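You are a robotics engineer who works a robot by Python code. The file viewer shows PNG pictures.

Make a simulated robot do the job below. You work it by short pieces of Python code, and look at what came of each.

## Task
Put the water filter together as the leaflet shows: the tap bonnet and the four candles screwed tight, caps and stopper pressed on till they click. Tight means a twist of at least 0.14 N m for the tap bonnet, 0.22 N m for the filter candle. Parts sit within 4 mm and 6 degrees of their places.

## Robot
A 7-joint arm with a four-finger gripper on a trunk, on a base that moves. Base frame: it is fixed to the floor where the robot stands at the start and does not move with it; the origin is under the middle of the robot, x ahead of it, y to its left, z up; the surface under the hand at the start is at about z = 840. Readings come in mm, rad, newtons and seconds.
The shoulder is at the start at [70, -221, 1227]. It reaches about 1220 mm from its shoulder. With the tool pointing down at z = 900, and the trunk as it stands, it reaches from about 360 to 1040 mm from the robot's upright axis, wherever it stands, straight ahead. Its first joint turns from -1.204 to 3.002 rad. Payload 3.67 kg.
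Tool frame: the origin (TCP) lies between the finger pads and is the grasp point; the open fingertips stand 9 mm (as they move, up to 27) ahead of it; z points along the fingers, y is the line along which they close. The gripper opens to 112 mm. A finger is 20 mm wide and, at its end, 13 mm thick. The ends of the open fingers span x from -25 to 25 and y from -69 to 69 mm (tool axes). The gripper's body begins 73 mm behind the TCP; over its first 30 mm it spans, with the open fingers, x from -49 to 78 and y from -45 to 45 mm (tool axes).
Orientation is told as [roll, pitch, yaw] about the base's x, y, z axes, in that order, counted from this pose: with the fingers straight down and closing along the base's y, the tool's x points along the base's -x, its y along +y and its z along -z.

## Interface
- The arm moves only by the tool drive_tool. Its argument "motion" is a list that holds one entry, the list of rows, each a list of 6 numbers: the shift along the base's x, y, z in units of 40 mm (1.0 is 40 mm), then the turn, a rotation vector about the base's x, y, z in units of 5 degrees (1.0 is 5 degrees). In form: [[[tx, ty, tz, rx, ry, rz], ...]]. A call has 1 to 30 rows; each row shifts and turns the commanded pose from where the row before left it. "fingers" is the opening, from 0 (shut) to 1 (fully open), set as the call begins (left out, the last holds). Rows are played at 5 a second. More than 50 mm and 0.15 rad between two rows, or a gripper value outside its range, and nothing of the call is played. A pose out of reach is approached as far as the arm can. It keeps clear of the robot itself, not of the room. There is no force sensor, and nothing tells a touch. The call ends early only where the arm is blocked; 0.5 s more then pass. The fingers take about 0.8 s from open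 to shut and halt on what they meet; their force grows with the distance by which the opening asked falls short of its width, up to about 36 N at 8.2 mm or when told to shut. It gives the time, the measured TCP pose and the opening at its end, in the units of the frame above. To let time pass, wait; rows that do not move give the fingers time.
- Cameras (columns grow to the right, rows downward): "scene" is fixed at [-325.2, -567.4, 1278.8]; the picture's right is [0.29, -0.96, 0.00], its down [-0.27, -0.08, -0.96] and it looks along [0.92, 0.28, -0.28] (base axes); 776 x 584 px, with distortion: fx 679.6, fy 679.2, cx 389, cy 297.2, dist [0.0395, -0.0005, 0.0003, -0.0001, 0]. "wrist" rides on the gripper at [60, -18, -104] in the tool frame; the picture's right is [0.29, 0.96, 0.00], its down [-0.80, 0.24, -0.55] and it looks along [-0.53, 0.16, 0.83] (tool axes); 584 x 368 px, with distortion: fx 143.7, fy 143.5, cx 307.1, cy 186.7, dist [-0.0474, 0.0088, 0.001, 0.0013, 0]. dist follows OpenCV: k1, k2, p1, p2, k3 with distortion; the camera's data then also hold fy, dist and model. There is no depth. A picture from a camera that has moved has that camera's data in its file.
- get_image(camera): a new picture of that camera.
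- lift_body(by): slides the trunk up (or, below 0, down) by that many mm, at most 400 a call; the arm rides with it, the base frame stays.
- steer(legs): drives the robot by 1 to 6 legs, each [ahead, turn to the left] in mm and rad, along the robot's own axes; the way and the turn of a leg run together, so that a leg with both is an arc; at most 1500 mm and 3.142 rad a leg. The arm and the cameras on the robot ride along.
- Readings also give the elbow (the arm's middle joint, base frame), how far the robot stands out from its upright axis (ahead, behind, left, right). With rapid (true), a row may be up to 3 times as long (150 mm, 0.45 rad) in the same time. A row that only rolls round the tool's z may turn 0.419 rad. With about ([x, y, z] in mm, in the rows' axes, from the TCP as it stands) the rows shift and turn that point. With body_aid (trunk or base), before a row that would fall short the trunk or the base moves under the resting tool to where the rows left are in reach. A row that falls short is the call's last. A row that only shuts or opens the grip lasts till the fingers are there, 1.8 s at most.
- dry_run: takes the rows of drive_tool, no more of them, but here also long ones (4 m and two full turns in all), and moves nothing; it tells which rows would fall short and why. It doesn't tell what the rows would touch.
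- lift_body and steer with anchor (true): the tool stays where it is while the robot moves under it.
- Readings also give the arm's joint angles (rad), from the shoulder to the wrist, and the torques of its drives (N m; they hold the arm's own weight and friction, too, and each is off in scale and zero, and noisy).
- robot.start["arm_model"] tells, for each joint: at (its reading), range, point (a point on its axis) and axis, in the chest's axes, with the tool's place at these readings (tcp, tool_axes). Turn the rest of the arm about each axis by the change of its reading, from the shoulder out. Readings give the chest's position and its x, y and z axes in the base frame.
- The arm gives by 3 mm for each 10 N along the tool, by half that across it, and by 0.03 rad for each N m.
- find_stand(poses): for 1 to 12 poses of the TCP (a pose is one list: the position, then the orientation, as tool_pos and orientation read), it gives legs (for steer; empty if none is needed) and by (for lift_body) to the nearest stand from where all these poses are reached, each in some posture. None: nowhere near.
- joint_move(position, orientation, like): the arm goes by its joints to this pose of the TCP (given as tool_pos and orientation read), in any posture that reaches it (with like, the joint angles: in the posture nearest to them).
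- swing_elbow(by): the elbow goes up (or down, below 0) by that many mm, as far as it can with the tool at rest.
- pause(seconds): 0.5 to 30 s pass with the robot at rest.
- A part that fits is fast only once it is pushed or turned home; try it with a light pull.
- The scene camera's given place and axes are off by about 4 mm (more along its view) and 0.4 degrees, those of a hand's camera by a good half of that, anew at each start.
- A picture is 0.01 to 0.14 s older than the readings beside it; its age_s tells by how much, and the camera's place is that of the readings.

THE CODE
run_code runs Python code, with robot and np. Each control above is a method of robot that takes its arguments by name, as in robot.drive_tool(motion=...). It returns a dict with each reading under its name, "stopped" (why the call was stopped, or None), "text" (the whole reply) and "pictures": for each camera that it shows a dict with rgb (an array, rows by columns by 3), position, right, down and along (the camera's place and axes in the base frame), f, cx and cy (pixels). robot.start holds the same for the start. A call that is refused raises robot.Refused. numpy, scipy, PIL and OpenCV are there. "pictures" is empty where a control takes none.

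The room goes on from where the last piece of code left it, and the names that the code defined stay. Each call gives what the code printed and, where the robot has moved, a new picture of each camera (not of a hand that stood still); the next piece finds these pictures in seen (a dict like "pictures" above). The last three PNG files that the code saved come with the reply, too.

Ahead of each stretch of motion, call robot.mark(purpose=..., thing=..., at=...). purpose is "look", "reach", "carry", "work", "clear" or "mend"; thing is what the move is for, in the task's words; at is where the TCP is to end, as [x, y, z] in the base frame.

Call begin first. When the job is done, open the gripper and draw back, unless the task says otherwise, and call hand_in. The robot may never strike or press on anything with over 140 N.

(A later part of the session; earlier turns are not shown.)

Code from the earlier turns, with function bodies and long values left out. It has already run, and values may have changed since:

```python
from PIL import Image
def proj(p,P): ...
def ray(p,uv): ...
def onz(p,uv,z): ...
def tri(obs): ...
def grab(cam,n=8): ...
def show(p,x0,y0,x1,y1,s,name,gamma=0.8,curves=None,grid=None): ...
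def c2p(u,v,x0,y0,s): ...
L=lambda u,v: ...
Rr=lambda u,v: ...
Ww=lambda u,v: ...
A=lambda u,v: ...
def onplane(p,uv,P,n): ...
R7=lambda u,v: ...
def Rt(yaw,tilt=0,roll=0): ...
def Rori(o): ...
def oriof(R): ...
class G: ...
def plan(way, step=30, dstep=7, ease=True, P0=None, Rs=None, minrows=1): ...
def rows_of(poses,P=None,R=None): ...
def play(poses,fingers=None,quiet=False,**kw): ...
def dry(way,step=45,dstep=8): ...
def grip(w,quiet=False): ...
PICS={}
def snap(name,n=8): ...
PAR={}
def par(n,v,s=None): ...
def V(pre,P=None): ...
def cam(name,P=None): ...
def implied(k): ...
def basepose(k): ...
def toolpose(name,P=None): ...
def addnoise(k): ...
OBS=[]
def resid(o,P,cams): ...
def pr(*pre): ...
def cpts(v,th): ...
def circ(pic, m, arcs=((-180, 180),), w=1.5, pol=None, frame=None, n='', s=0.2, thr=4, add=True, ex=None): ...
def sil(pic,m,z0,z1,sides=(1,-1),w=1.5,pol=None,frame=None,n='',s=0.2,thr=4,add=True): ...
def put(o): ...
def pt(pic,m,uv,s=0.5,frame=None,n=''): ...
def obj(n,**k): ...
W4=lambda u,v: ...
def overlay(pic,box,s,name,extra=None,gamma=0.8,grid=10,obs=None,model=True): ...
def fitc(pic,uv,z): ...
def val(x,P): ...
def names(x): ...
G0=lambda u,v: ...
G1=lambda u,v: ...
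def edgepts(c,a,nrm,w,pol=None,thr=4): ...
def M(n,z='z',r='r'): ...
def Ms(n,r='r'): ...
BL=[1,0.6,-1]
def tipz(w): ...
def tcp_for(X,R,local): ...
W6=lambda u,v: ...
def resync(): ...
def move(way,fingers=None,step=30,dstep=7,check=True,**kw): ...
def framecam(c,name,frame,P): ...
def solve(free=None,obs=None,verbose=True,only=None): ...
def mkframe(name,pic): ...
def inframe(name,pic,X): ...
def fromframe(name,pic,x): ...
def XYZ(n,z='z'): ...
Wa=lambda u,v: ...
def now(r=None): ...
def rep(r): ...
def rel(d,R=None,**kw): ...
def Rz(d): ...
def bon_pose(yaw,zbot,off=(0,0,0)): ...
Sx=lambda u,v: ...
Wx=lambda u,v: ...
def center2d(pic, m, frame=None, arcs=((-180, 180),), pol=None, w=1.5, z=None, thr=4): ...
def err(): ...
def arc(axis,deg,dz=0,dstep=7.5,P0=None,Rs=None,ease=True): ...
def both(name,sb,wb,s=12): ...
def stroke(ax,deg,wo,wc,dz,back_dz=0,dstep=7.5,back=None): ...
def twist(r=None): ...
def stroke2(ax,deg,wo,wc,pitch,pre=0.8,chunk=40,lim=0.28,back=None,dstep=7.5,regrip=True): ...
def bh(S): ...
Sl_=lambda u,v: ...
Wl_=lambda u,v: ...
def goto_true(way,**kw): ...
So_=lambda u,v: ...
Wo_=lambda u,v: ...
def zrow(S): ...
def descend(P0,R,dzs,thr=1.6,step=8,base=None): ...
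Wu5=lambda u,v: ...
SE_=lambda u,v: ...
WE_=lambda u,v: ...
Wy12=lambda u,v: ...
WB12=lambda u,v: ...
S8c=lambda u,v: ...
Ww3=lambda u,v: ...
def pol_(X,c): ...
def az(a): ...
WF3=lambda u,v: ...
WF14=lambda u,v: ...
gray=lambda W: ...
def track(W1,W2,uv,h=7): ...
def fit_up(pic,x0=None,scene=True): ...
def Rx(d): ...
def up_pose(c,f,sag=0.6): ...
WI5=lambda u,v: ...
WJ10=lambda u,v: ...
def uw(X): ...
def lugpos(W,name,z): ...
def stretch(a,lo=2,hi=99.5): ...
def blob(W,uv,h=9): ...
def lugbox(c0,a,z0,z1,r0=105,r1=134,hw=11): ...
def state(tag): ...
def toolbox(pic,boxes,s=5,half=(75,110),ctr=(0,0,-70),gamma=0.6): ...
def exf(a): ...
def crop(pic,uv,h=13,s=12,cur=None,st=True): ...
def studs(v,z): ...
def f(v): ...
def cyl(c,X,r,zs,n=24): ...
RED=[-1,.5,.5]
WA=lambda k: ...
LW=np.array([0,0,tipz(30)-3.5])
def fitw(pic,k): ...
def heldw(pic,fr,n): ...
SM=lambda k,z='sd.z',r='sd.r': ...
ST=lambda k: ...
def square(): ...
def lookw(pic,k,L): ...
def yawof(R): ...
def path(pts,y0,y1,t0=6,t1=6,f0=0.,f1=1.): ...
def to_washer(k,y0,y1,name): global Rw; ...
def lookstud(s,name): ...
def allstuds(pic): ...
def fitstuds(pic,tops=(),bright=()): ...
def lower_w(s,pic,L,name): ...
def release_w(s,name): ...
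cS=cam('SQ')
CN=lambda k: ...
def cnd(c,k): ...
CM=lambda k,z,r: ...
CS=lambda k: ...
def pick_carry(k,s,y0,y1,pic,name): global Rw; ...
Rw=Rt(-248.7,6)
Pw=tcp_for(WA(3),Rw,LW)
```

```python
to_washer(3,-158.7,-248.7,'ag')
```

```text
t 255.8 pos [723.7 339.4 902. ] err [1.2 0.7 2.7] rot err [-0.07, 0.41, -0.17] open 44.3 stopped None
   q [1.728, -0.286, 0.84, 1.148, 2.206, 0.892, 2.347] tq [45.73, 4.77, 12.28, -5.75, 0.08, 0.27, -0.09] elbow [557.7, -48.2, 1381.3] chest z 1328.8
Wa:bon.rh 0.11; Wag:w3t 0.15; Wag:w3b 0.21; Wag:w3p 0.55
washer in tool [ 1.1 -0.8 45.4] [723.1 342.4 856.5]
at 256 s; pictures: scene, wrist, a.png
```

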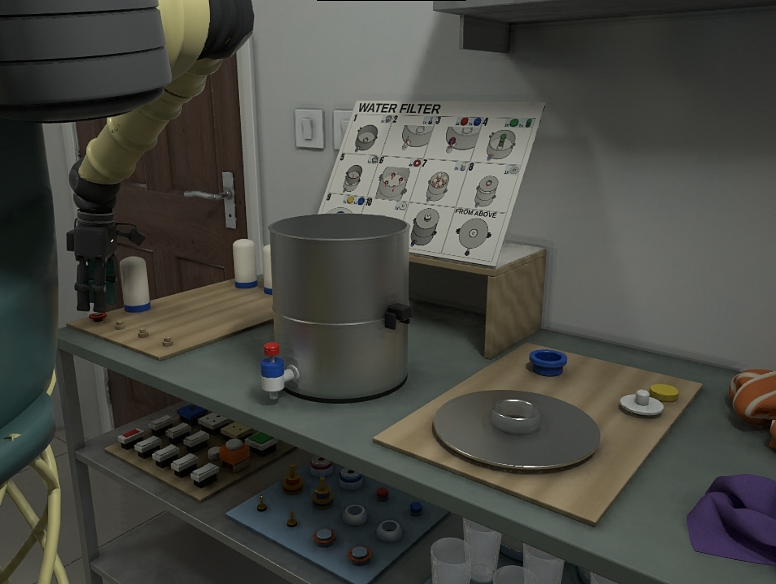

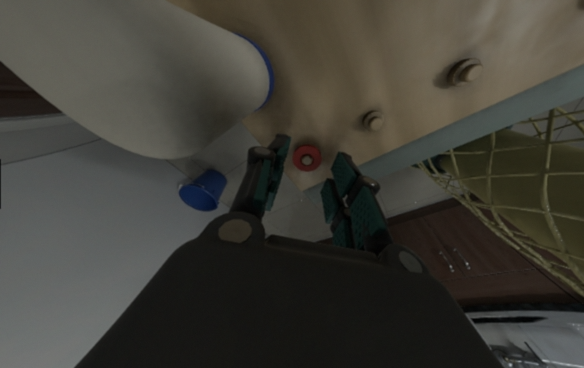

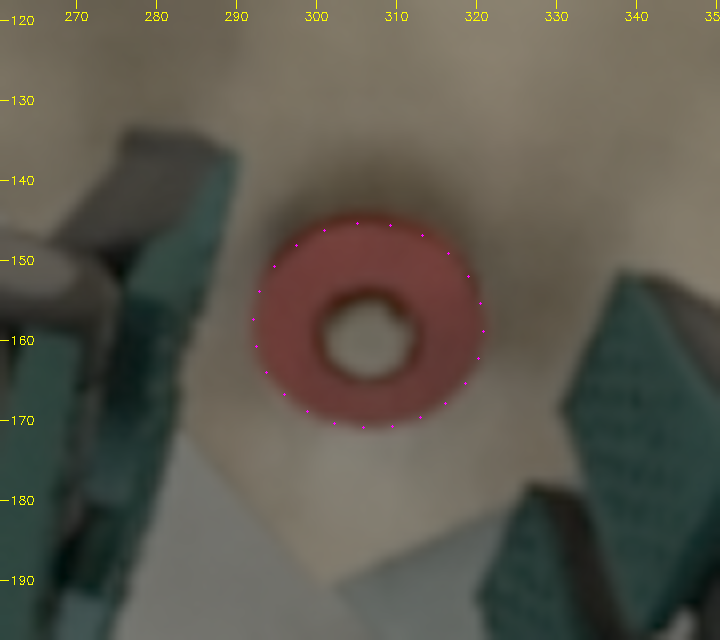

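```python
pick_carry(3,1,-248.7,-248.7,'Wag','ah')
```

```text
grip 28.3
t 261.9 pos [ 608.1 -154.8 1001. ] err [ 2.3 -0.8  2.8] rot err [-0.07, 0.38, -0.1] open 27.9 stopped None
   q [2.176, 0.555, 0.55, 2.107, 1.89, 0.705, 2.309] tq [35.24, -5.51, 12.59, -3.49, 0.13, 0.37, 0.11] elbow [459.3, -483.4, 1559.2] chest z 1326.2
outer fit [-1.5  0.9 23.7] 16.28925621757178
washer [ 606.9 -152.8  977.6] stud [ 606.1 -151.7  970. ]
at 262 s; pictures: scene, wrist, a.png, b.png
```

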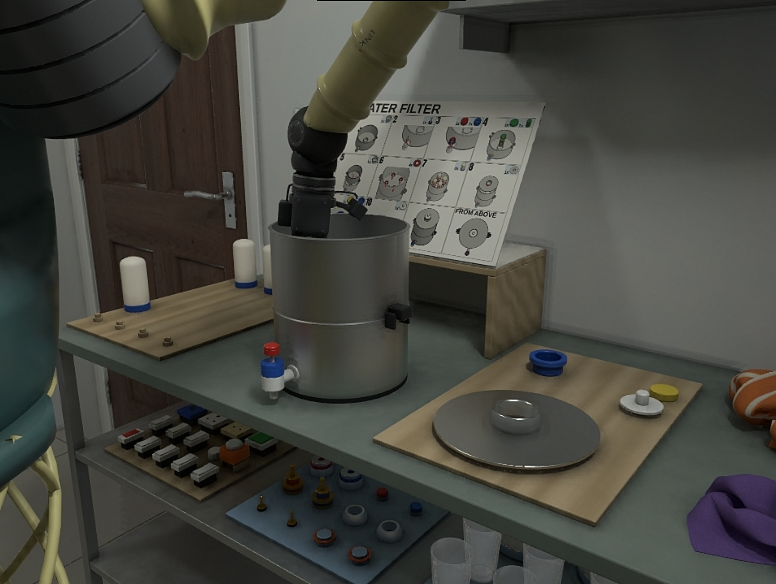

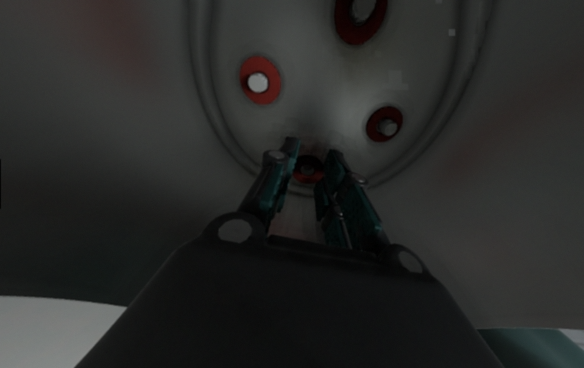

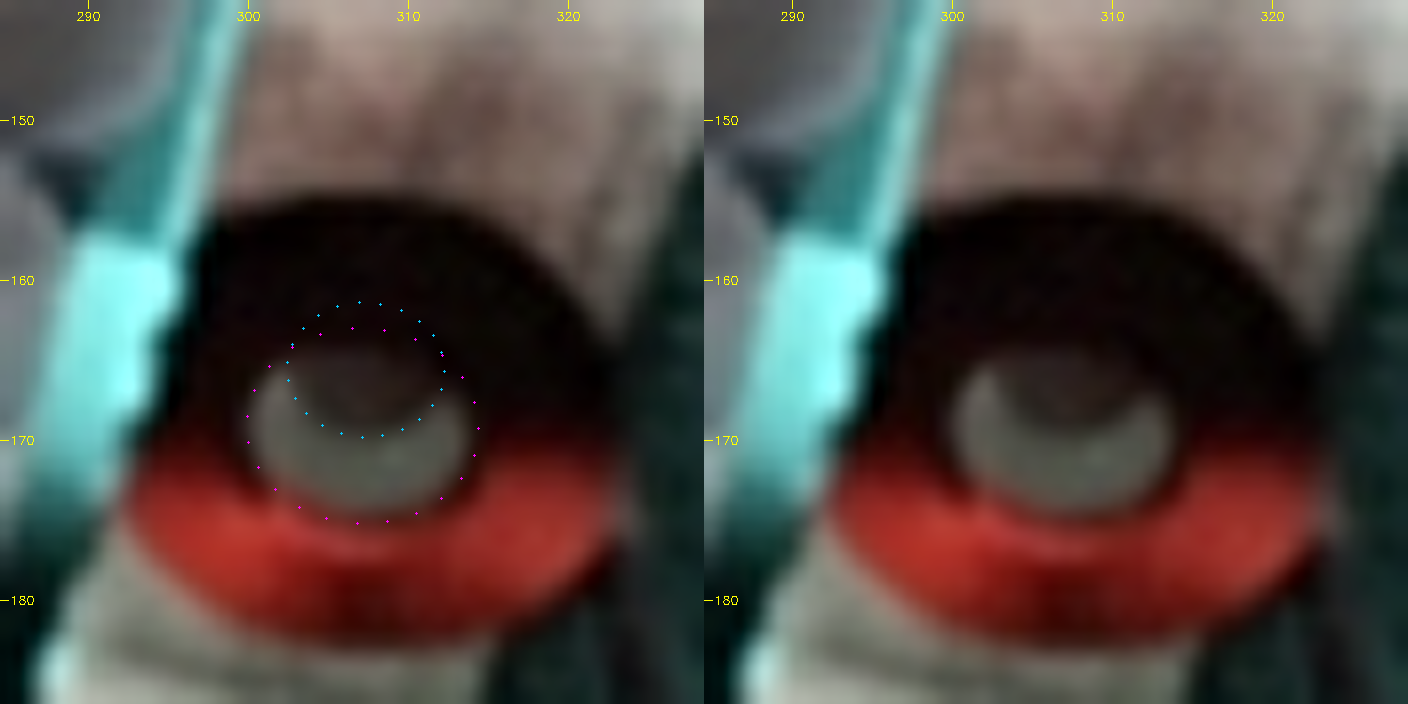

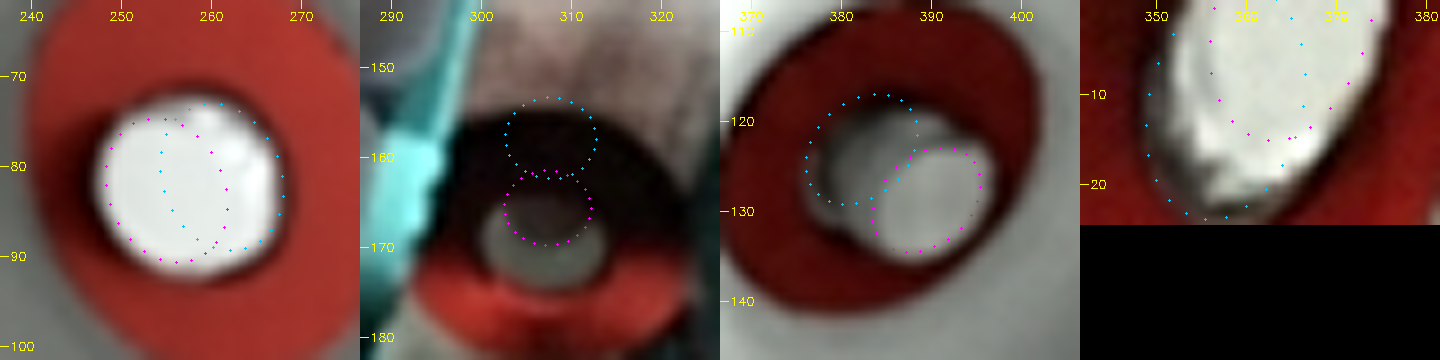

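```python
fitstuds('Wah',bright=(0,2))
lower_w(1,'Wah',np.array([-0.5,0.4,23.0]),'ai')
```

```text
Wah:sd0t 0.19; Wah:sd2t 0.09
sd.z=970.47±0.75  sd.r=4.92±0.03  sd.ro=5.59±0.08  sd.zf=954.20±0.97  sd0.x=679.60±0.36  sd0.y=-183.63±0.24  sd1.x=606.04±0.20  sd1.y=-151.83±0.35  sd2.x=574.43±0.28  sd2.y=-225.04±0.20  sd3.x=647.65±0.25  sd3.y=-256.97±0.29
nahp0=0.19±0.27  nahp1=0.04±0.23  nahp2=-0.68±0.27
[[ 679.5 -183.6  970.5]
 [ 606.2 -151.8  970.5]
 [ 574.4 -225.1  970.5]
 [ 647.7 -256.9  970.5]]
washer [ 606.7 -152.2  977.5] shift [-0.6  0.4 -7. ]
-4.031181636137717 pos [ 608.4 -153.9  996.5] err [ 3.2 -0.3  2.4] give -0.5 rot [-0.04, 0.33, 0.02] tq [36.33, -6.22, 12.22, -2.74, -0.07, 0.13, -0.03] 27.9 None
left [-0.7 -0.5 -3.2]
-13.031181636137717 pos [ 606.6 -154.2  987.5] err [ 1.9 -0.3  2.3] give -0.0 rot [-0.05, 0.34, -0.14] tq [36.06, -6.53, 12.14, -0.84, 0.08, 0.52, -0.11] 27.9 None
washer [ 605.  -151.7  964.6] stud [ 606.  -151.8  970.5]
at 263 s; pictures: scene, wrist, a.png
```

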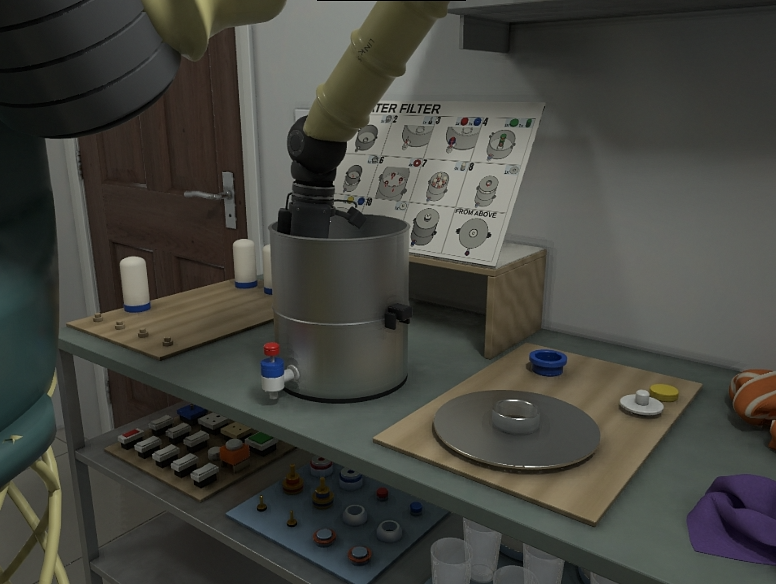

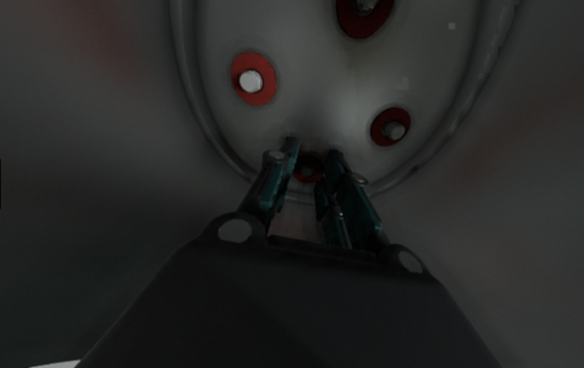

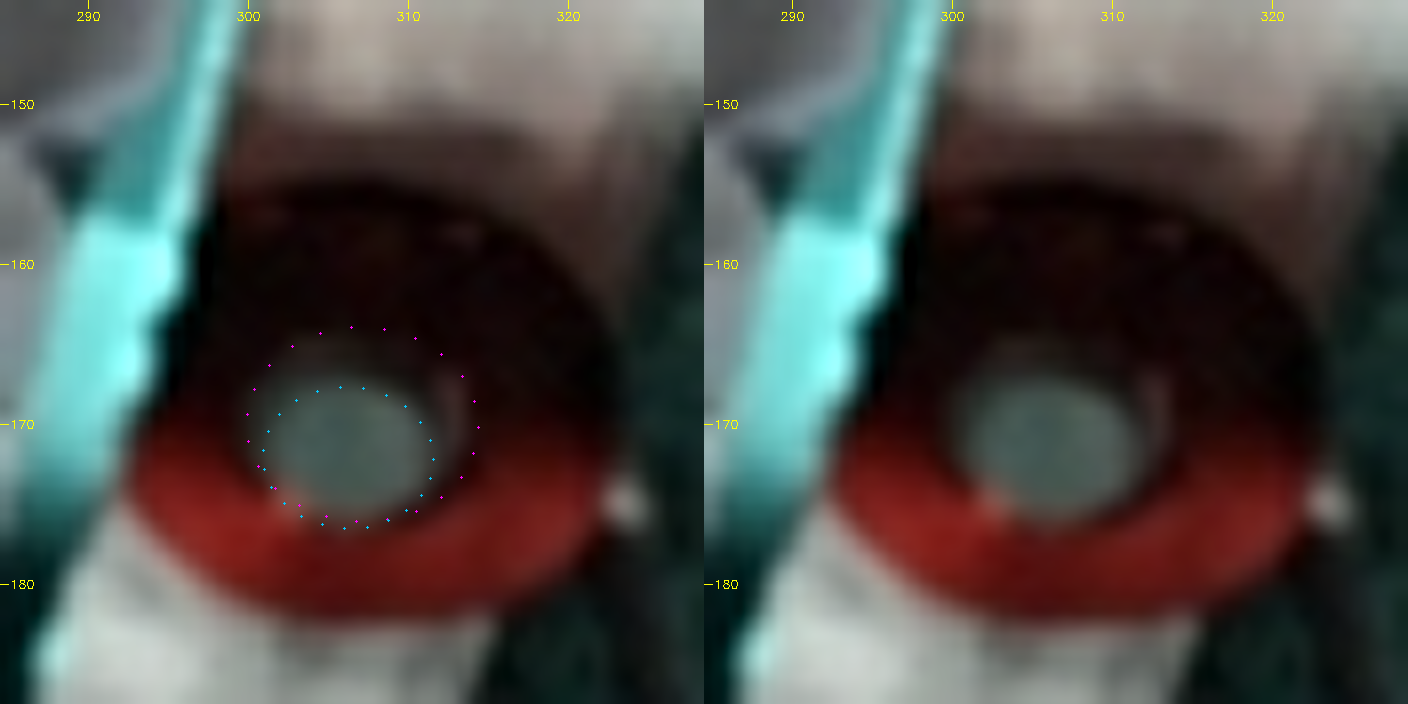

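```python
rel([0.5,0,-2],quiet=True)
release_w(1,'aj')
show(PICS['Waj'],220,0,440,200,6,'a.png',gamma=0.5)
```

```text
t 265.4 pos [ 611.2 -165.  1040.1] err [0.8 0.8 1.9] rot err [0.0, 0.23, 0.0] open 43.6 stopped None
   q [2.243, 0.6, 0.564, 2.117, 1.946, 0.768, 2.253] tq [35.05, -6.98, 12.64, -2.39, 0.11, 0.15, -0.04] elbow [434.2, -496.3, 1577.7] chest z 1326.2
at 265 s; pictures: scene, wrist, b.png, a.png
```

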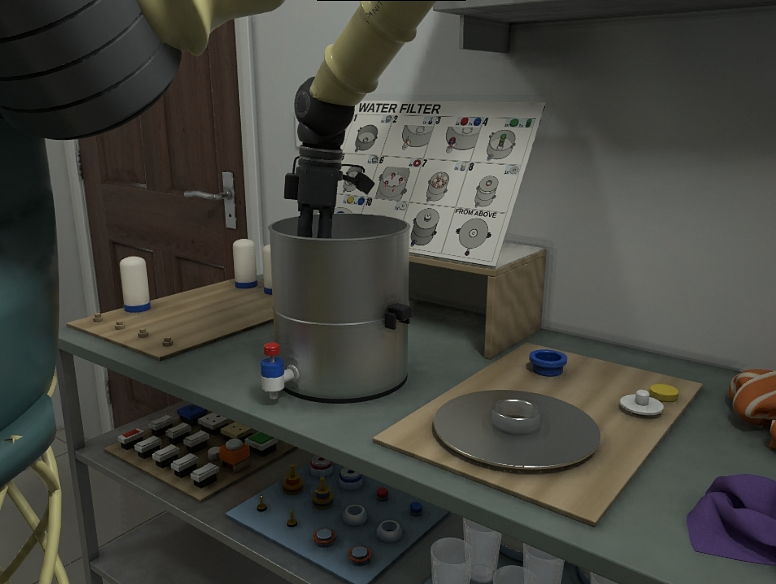

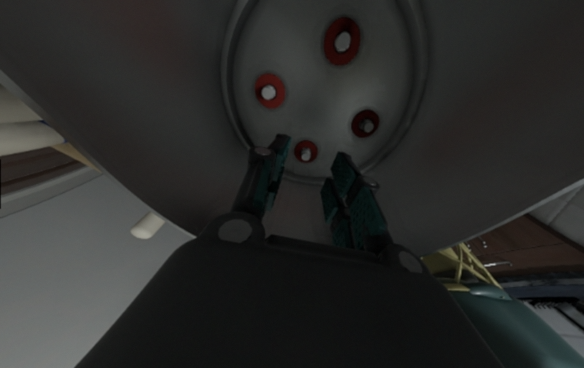

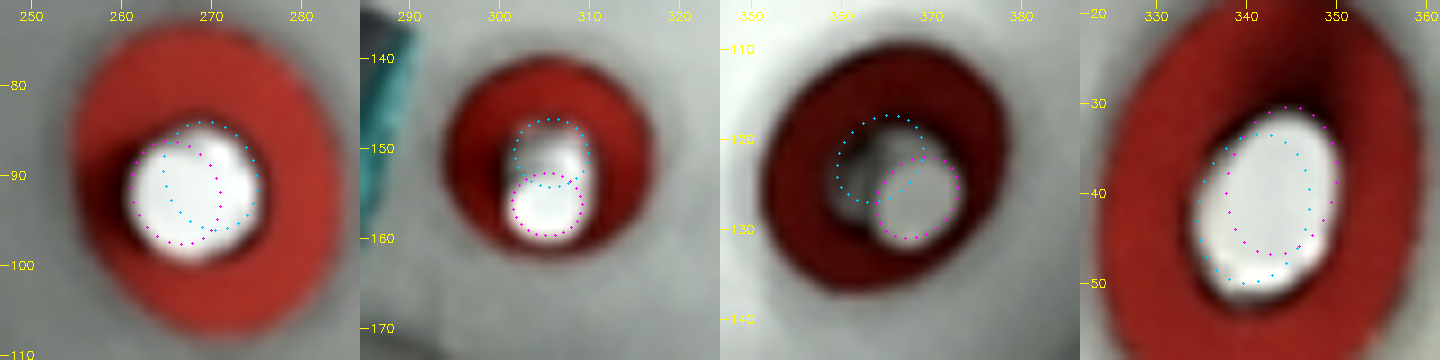

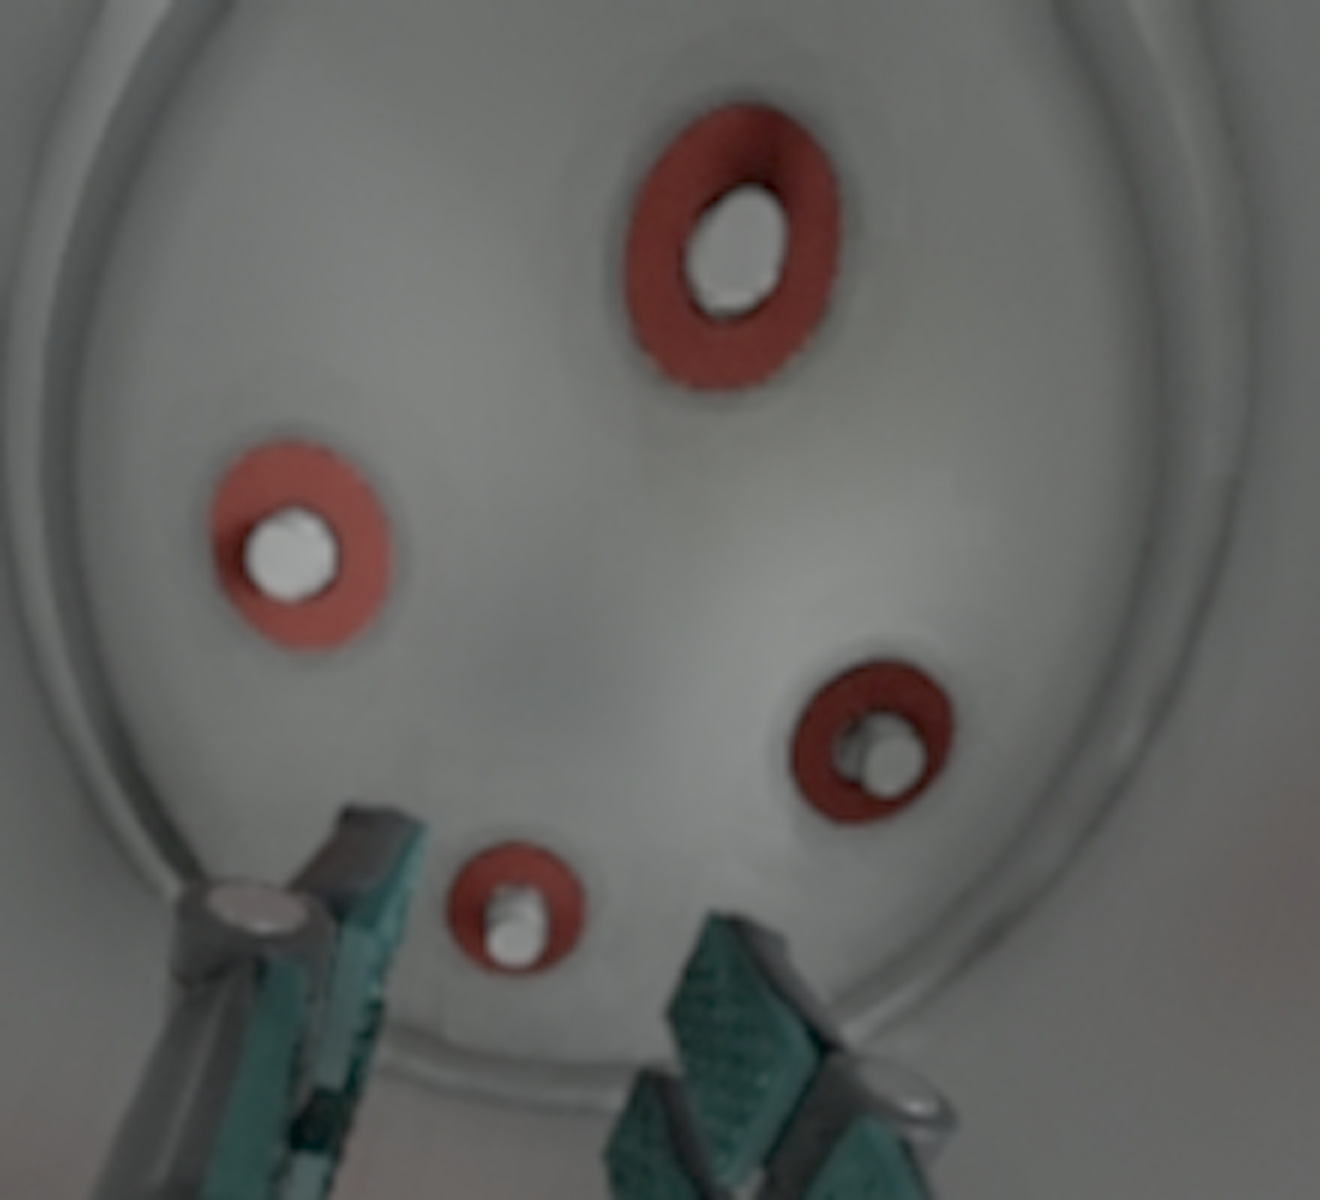

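```python
def fing(pic,s=14,half=(30,26),gamma=0.55):
    if f'n{pic[1:]}p0' not in PAR: addnoise(pic[1:])
    T,R=toolpose(pic); c=cam(pic); w=PICS[pic]['opening']; zt=tipz(w); cur=[]
    for sy in (1,-1):
        for x,col in ((15,(255,0,255)),(-15,(0,255,255))):
            X=np.array([[x,sy*(w/2+t),zt-h] for t in (13,19) for h in range(0,51,10)]); cur.append((proj(c,T+X@R.T),col))
    u=proj(c,[T+R@np.array([0,0,-5.])])[0]
    d=R.T@(c['position']-T); print(pic,w,'view dir in tool',(d/np.linalg.norm(d)).round(2))
    return show(PICS[pic],u[0]-half[0],u[1]-half[1],u[0]+half[0],u[1]+half[1],s,None,gamma=gamma,curves=cur)[:720,:830]
Image.fromarray(np.hstack([fing('SQ'),fing('Su')])).save('a.png')
Image.fromarray(np.hstack([fing('Sb'),fing('Sv')])).save('b.png')
```

```text
SQ 45.4 view dir in tool [ 1.  -0.1 -0.2]
Su 56.1 view dir in tool [ 1.  -0.  -0.3]
Sb 34.0 view dir in tool [ 0.9  0.2 -0.4]
Sv 38.3 view dir in tool [ 0.9 -0.  -0.3]
at 265 s; pictures: a.png, b.png
```

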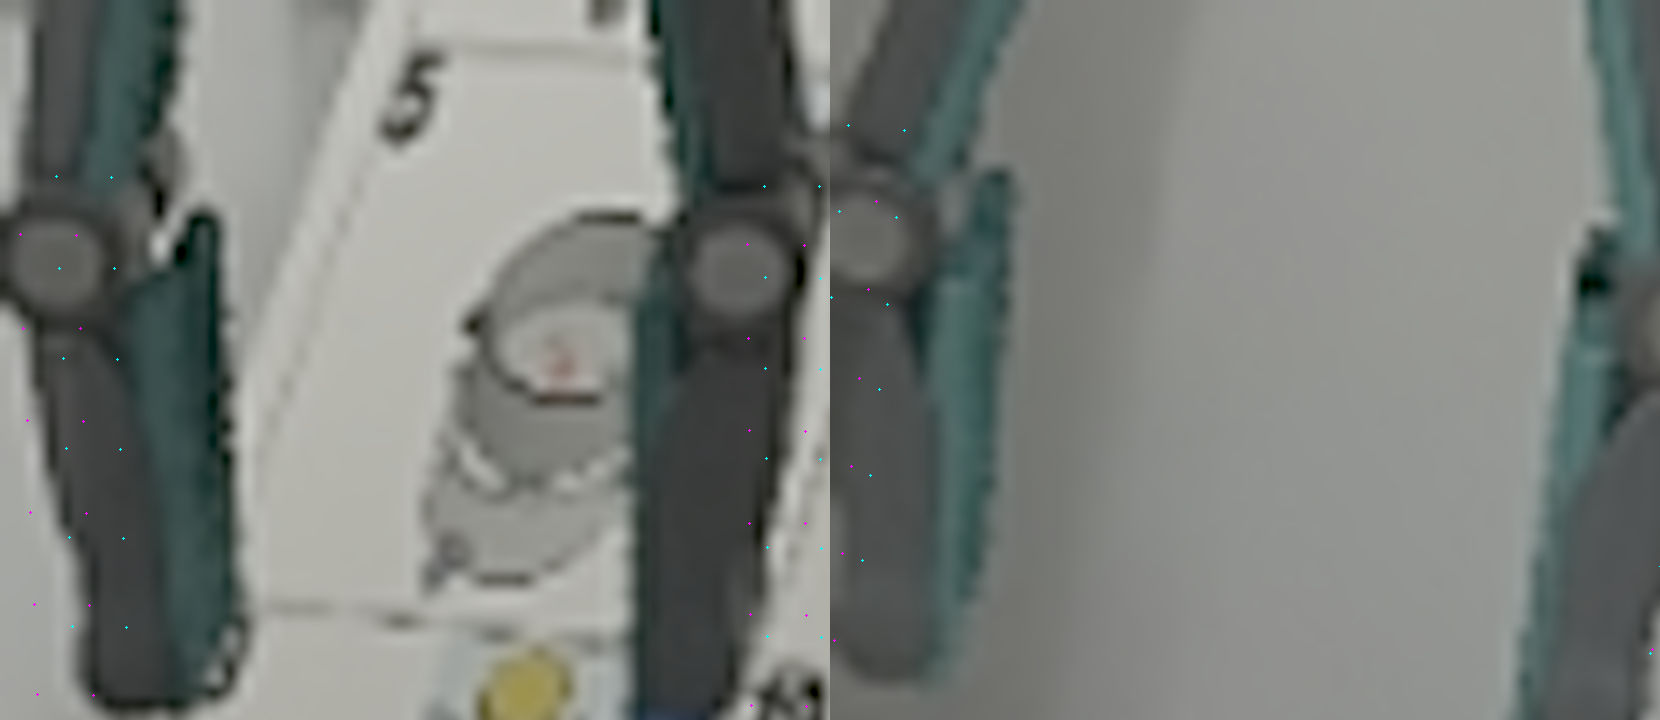

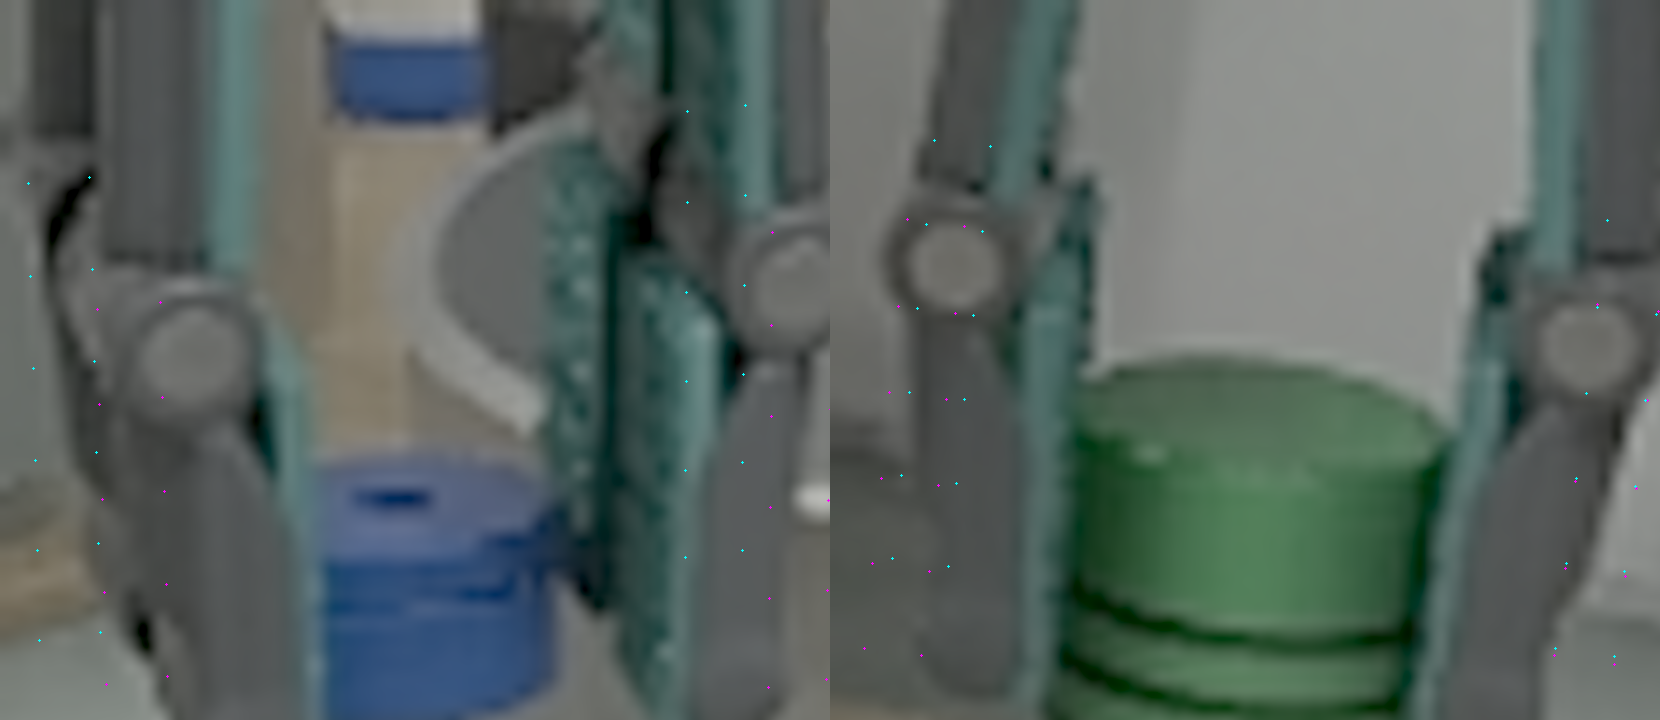

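```python
par('cn.r',24.7); par('cn.rb',25.7); par('cn.zr',858.6); par('cn.zb',846.5); par('cn3.x',978); par('cn3.y',15)
for it in range(4):
    w=3 if it<2 else 1.5
    for k in (0,1):
        circ('SQ',CM(k,'cn.zb','cn.rb'),((-80,80),),pol=1,w=w,n=f'cn{k}b')
        circ('SQ',CM(k,'cn.zr','cn.r'),((-75,75),),pol=-1,w=w,n=f'cn{k}r')
        sil('SQ',CS(k),870 if k==0 else 885,940,sides=(1,-1) if k==0 else (-1,),pol=-1,w=w,n=f'cn{k}s')
    circ('SE',CM(2,'cn.zb','cn.rb'),((-40,15),),pol=1,w=w,n='cn2b'); sil('SE',CS(2),880,940,sides=(1,),w=w,n='cn2s',thr=2,pol=-1)
    sil('SE',CS(3),890,940,sides=(-1,),w=w,n='cn3s',thr=2,pol=-1)
    for pic in ('WY','Wac','Wag'):
        circ(pic,CM(0,'cn.zb','cn.rb'),((-65,65),),pol=BL,w=w+1,n='cn0b'); circ(pic,CM(0,'cn.zr','cn.r'),((-60,60),),pol=-1,w=w+1,n='cn0r')
    sil('WY',CS(0),865,915,sides=(1,-1),w=w+1,n='cn0s',thr=2)
    for k in (2,3):
        circ('Wac',CM(k,'cn.zb','cn.rb'),((-70,70),),pol=BL,w=w+2,n=f'cn{k}b',thr=2); circ('Wac',CM(k,'cn.zr','cn.r'),((-70,70),),pol=-1,w=w+2,n=f'cn{k}r',thr=2)
    for pic in ('WR','WT'):
        circ(pic,CM(3,'cn.zb','cn.rb'),((-60,60),),pol=BL,w=w+2,n='cn3b',thr=2); circ(pic,CM(3,'cn.zr','cn.r'),((-60,60),),pol=-1,w=w+2,n='cn3r',thr=2)
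    circ('WY',CM(1,'cn.zb','cn.rb'),((-60,60),),pol=BL,w=w+1,n='cn1b',thr=2); circ('WY',CM(1,'cn.zr','cn.r'),((-60,60),),pol=-1,w=w+1,n='cn1r',thr=2)
    sil('WY',CS(1),870,940,sides=(-1,),w=w+1,n='cn1s',thr=2)
    solve(free=[n for n in PAR if n.startswith('cn')],obs=[o for o in OBS if o['n'].startswith('cn')],verbose=it==3)
pr('cn')
def dome(c,X,zt,rr,r=None):
    r=PAR['cn.r'] if r is None else r
    return [(proj(c,cpts([X[0],X[1],zt-rr+rr*np.sin(a),r-rr+rr*np.cos(a)],np.linspace(0,2*np.pi,50))),(255,0,255)) for a in np.radians([0,30,60,90])]
ob=[o for o in OBS if o['n'].startswith('cn')]
a=overlay('SQ',(112,248,157,320),11,None,obs=ob,extra=dome(cS,CN(0),955,10))
b=overlay('Wag',(20,0,290,198),4,None,gamma=0.7,obs=ob,extra=dome(cam('Wag'),CN(0),955,10))
Image.fromarray(np.hstack([a,b])).save('a.png')
overlay('Wac',(380,0,584,340),3.5,'b.png',gamma=0.7,obs=ob,extra=sum([dome(cam('Wac'),CN(k),955,10) for k in (0,2,3)],[]))
```

```text
SQ:cn0b 0.22; SQ:cn0r 0.16; SQ:cn0s 0.15; SQ:cn1b 0.43; SQ:cn1r 0.35; SQ:cn1s 0.18; SE:cn2b 0.77; SE:cn2s 0.81; SE:cn3s 0.41; WY:cn0b 0.19; WY:cn0r 0.36; Wac:cn0b 0.10; Wac:cn0r 0.16; Wag:cn0b 0.24; Wag:cn0r 0.17; WY:cn0s 0.39; Wac:cn2b 0.12; Wac:cn2r 0.18; Wac:cn3b 0.19; Wac:cn3r 0.20; WR:cn3b 0.36; WR:cn3r 0.48; WT:cn3b 0.21; WT:cn3r 0.25; WY:cn1b 0.27; WY:cn1r 0.13; WY:cn1s 0.13
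cn.r=24.81±0.06  cn.rb=25.72±0.06  cn.zr=859.25±0.07  cn.zt=952.00±300.00  cn.rt=15.00±300.00  cn0.x=811.21±0.07  cn0.y=317.79±0.04  cn1.x=1038.63±0.28  cn1.y=190.18±0.15  cn2.x=1014.97±0.21  cn2.y=101.62±0.20  cn3.x=995.48±0.22  cn3.y=21.18±0.18  cn.zb=846.11±0.08
at 265 s; pictures: a.png, b.png
```

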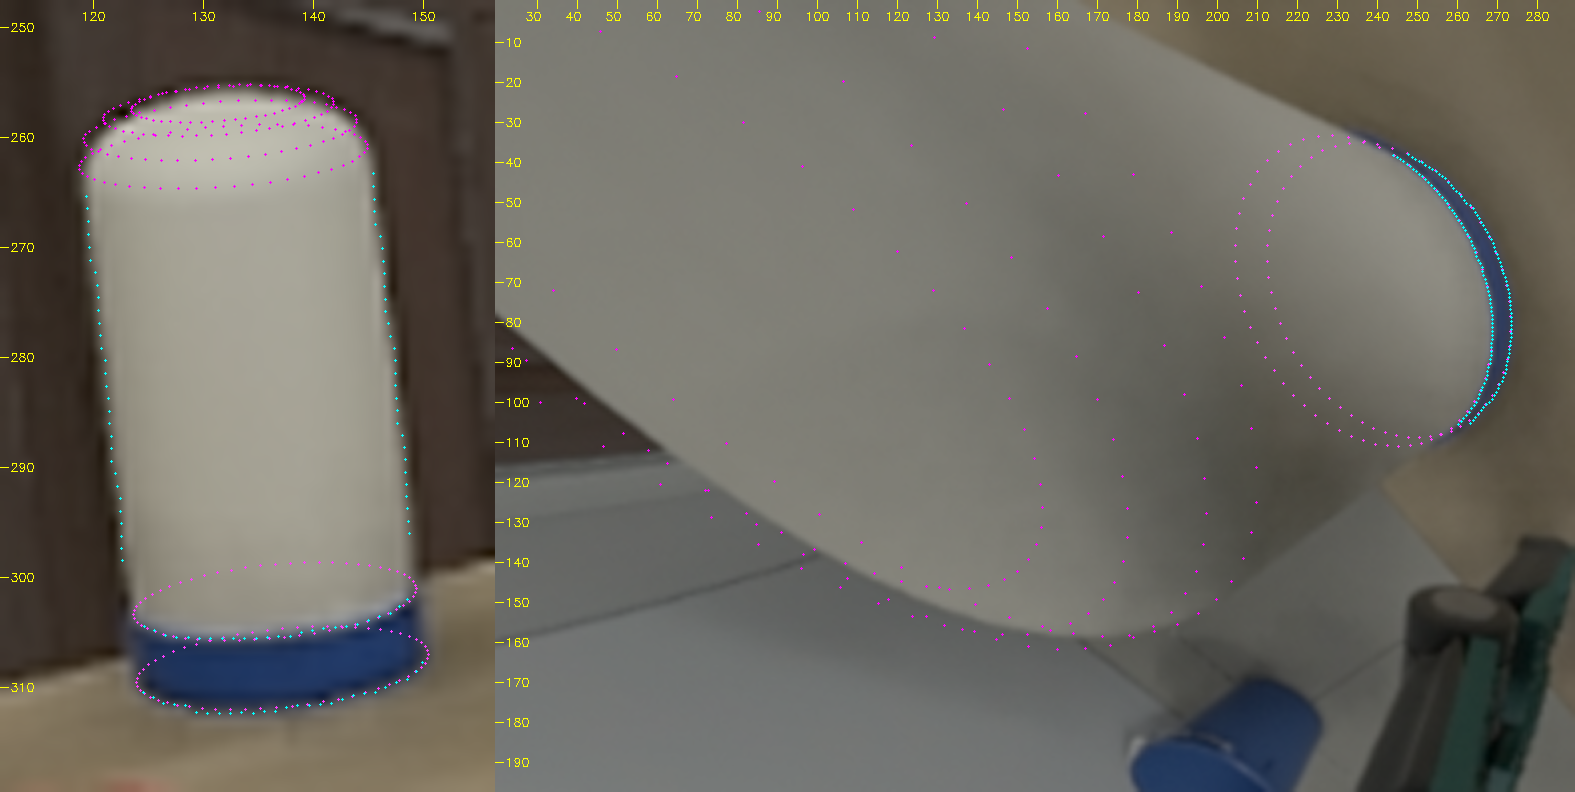

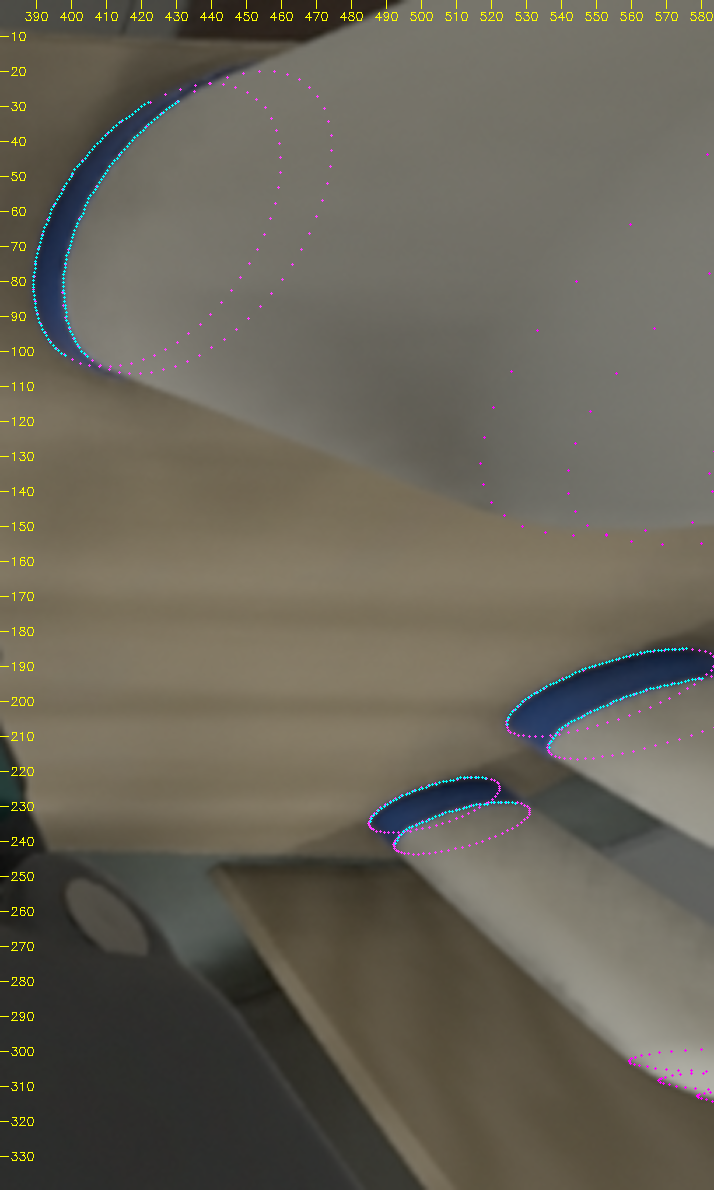

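```python
fitstuds('Waj',tops=(),bright=(0,1,2,3))
par('cn.zt',954.0)
DEP=22.; LC=np.array([0,0,tipz(48)-DEP]); print(LC)
Rc=Rt(-158.7,0); Pc=tcp_for(np.r_[CN(0),954.],Rc,LC); print(Pc)
robot.mark(purpose='reach',thing='filter candle',at=Pc.round().tolist())
pts=[[618,-178,1125],[650,-110,1152],[700,30,1140],Pc+[-22,-55,95],Pc+[0,0,42]]
goto_true(path(pts,-248.7,-158.7,t0=6,t1=0,f1=0.92),fingers=66,step=40)
S,W=snap('ak',8); addnoise('ak')
c=cam('Wak')
show(W,220,90,400,260,6,'a.png',gamma=0.7,grid=10,curves=dome(c,CN(0),954,10.5)+cyl(c,CN(0),25.7,[846.1]))
```

```text
Waj:sd0t 0.13; Waj:sd1t 0.10; Waj:sd2t 0.11; Waj:sd3t 0.19
sd.z=970.79±0.72  sd.r=4.92±0.03  sd.ro=5.52±0.07  sd.zf=954.36±0.93  sd0.x=679.48±0.32  sd0.y=-183.62±0.23  sd1.x=605.98±0.19  sd1.y=-151.81±0.33  sd2.x=574.33±0.28  sd2.y=-224.98±0.19  sd3.x=647.55±0.23  sd3.y=-256.85±0.27
najp0=0.37±0.25  najp1=-0.50±0.22  najp2=0.28±0.28
[[ 679.4 -183.6  970.8]
 [ 606.1 -151.8  970.8]
 [ 574.3 -225.   970.8]
 [ 647.6 -256.9  970.8]]
[0.  0.  4.3]
[811.5 318.  958.3]
t 269.4 pos [812.4 318.1 999.4] err [1.7 0.8 1. ] rot err [-0.23, 0.25, -0.25] open 65.5 stopped None
   q [1.702, -0.243, 1.049, 0.944, 2.023, 1.222, 0.705] tq [49.07, 3.1, 12.91, -6.24, -0.11, 0.46, 0.15] elbow [562.7, -68.0, 1374.7] chest z 1326.3
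at 269 s; pictures: scene, wrist, a.png
```

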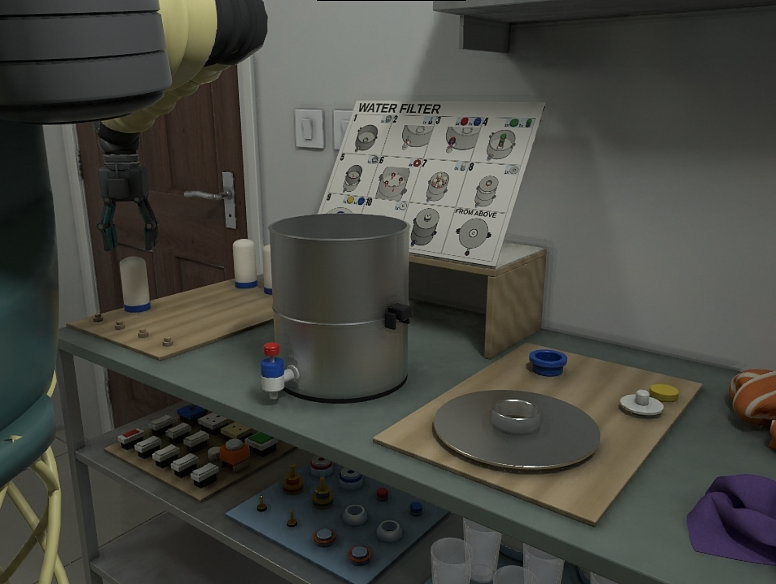

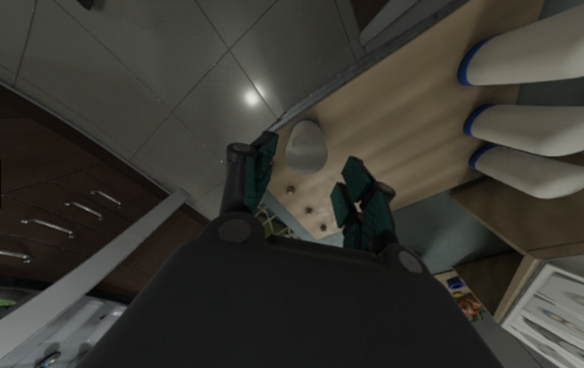

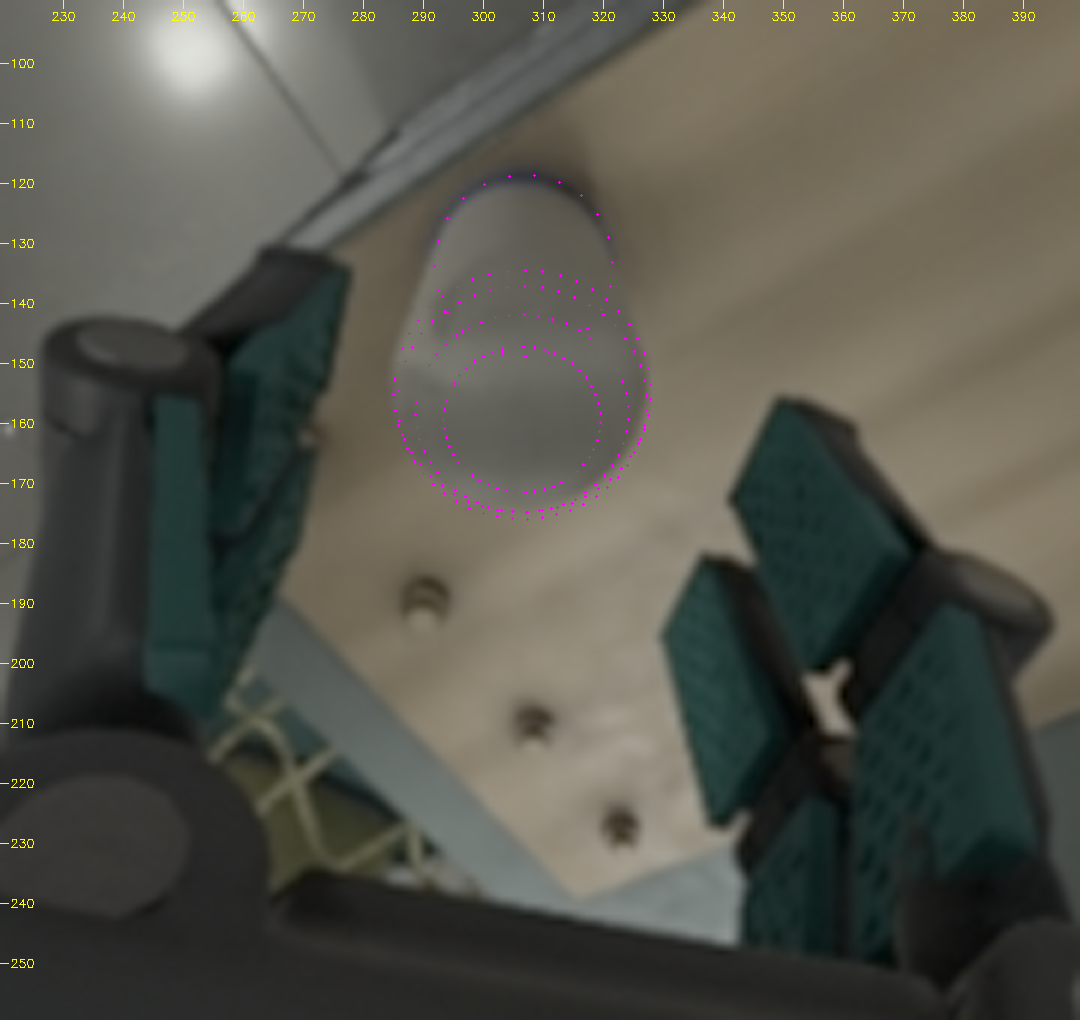

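```python
T,R=toolpose('Wak'); Pc=tcp_for(np.r_[CN(0),953.7],Rc,LC); d=Pc-T; print(d)
rel(d,step=18)
r=grip(42.5)
S,W=snap('al',8); addnoise('al'); c=cam('Wal')
T,R=toolpose('Wal'); print('axis in tool',R.T@(np.r_[CN(0),953.7]-T))
a=show(W,250,100,370,210,7,None,gamma=0.7,grid=10,curves=dome(c,CN(0),953.7,10.5)+cyl(c,CN(0),25.7,[846.1]))
b=show(S,100,240,170,317,10,None,grid=10)
Image.fromarray(np.hstack([a,b])).save('a.png')
```

```text
[ -0.9  -0.  -41.4]
t 270.6 pos [810.9 318.  958.6] err [1.  0.8 1.5] rot err [-0.2, 0.18, -0.34] open 65.5 stopped None
   q [1.651, -0.255, 1.028, 0.92, 1.998, 1.189, 0.703] tq [48.81, 2.47, 12.62, -6.32, -0.03, 0.46, -0.06] elbow [564.5, -61.5, 1348.4] chest z 1326.2
t 271.9 pos [810.5 318.6 958.8] err [0.7 1.4 1.8] rot err [-0.24, 0.15, 0.15] open 48.2 stopped None
   q [1.651, -0.255, 1.028, 0.922, 1.997, 1.189, 0.696] tq [49.59, 2.81, 13.02, -7.24, -0.08, 0.59, -0.06] elbow [564.5, -61.5, 1348.4] chest z 1327.2
axis in tool [0.7 0.9 5.1]
at 272 s; pictures: scene, wrist, a.png
```

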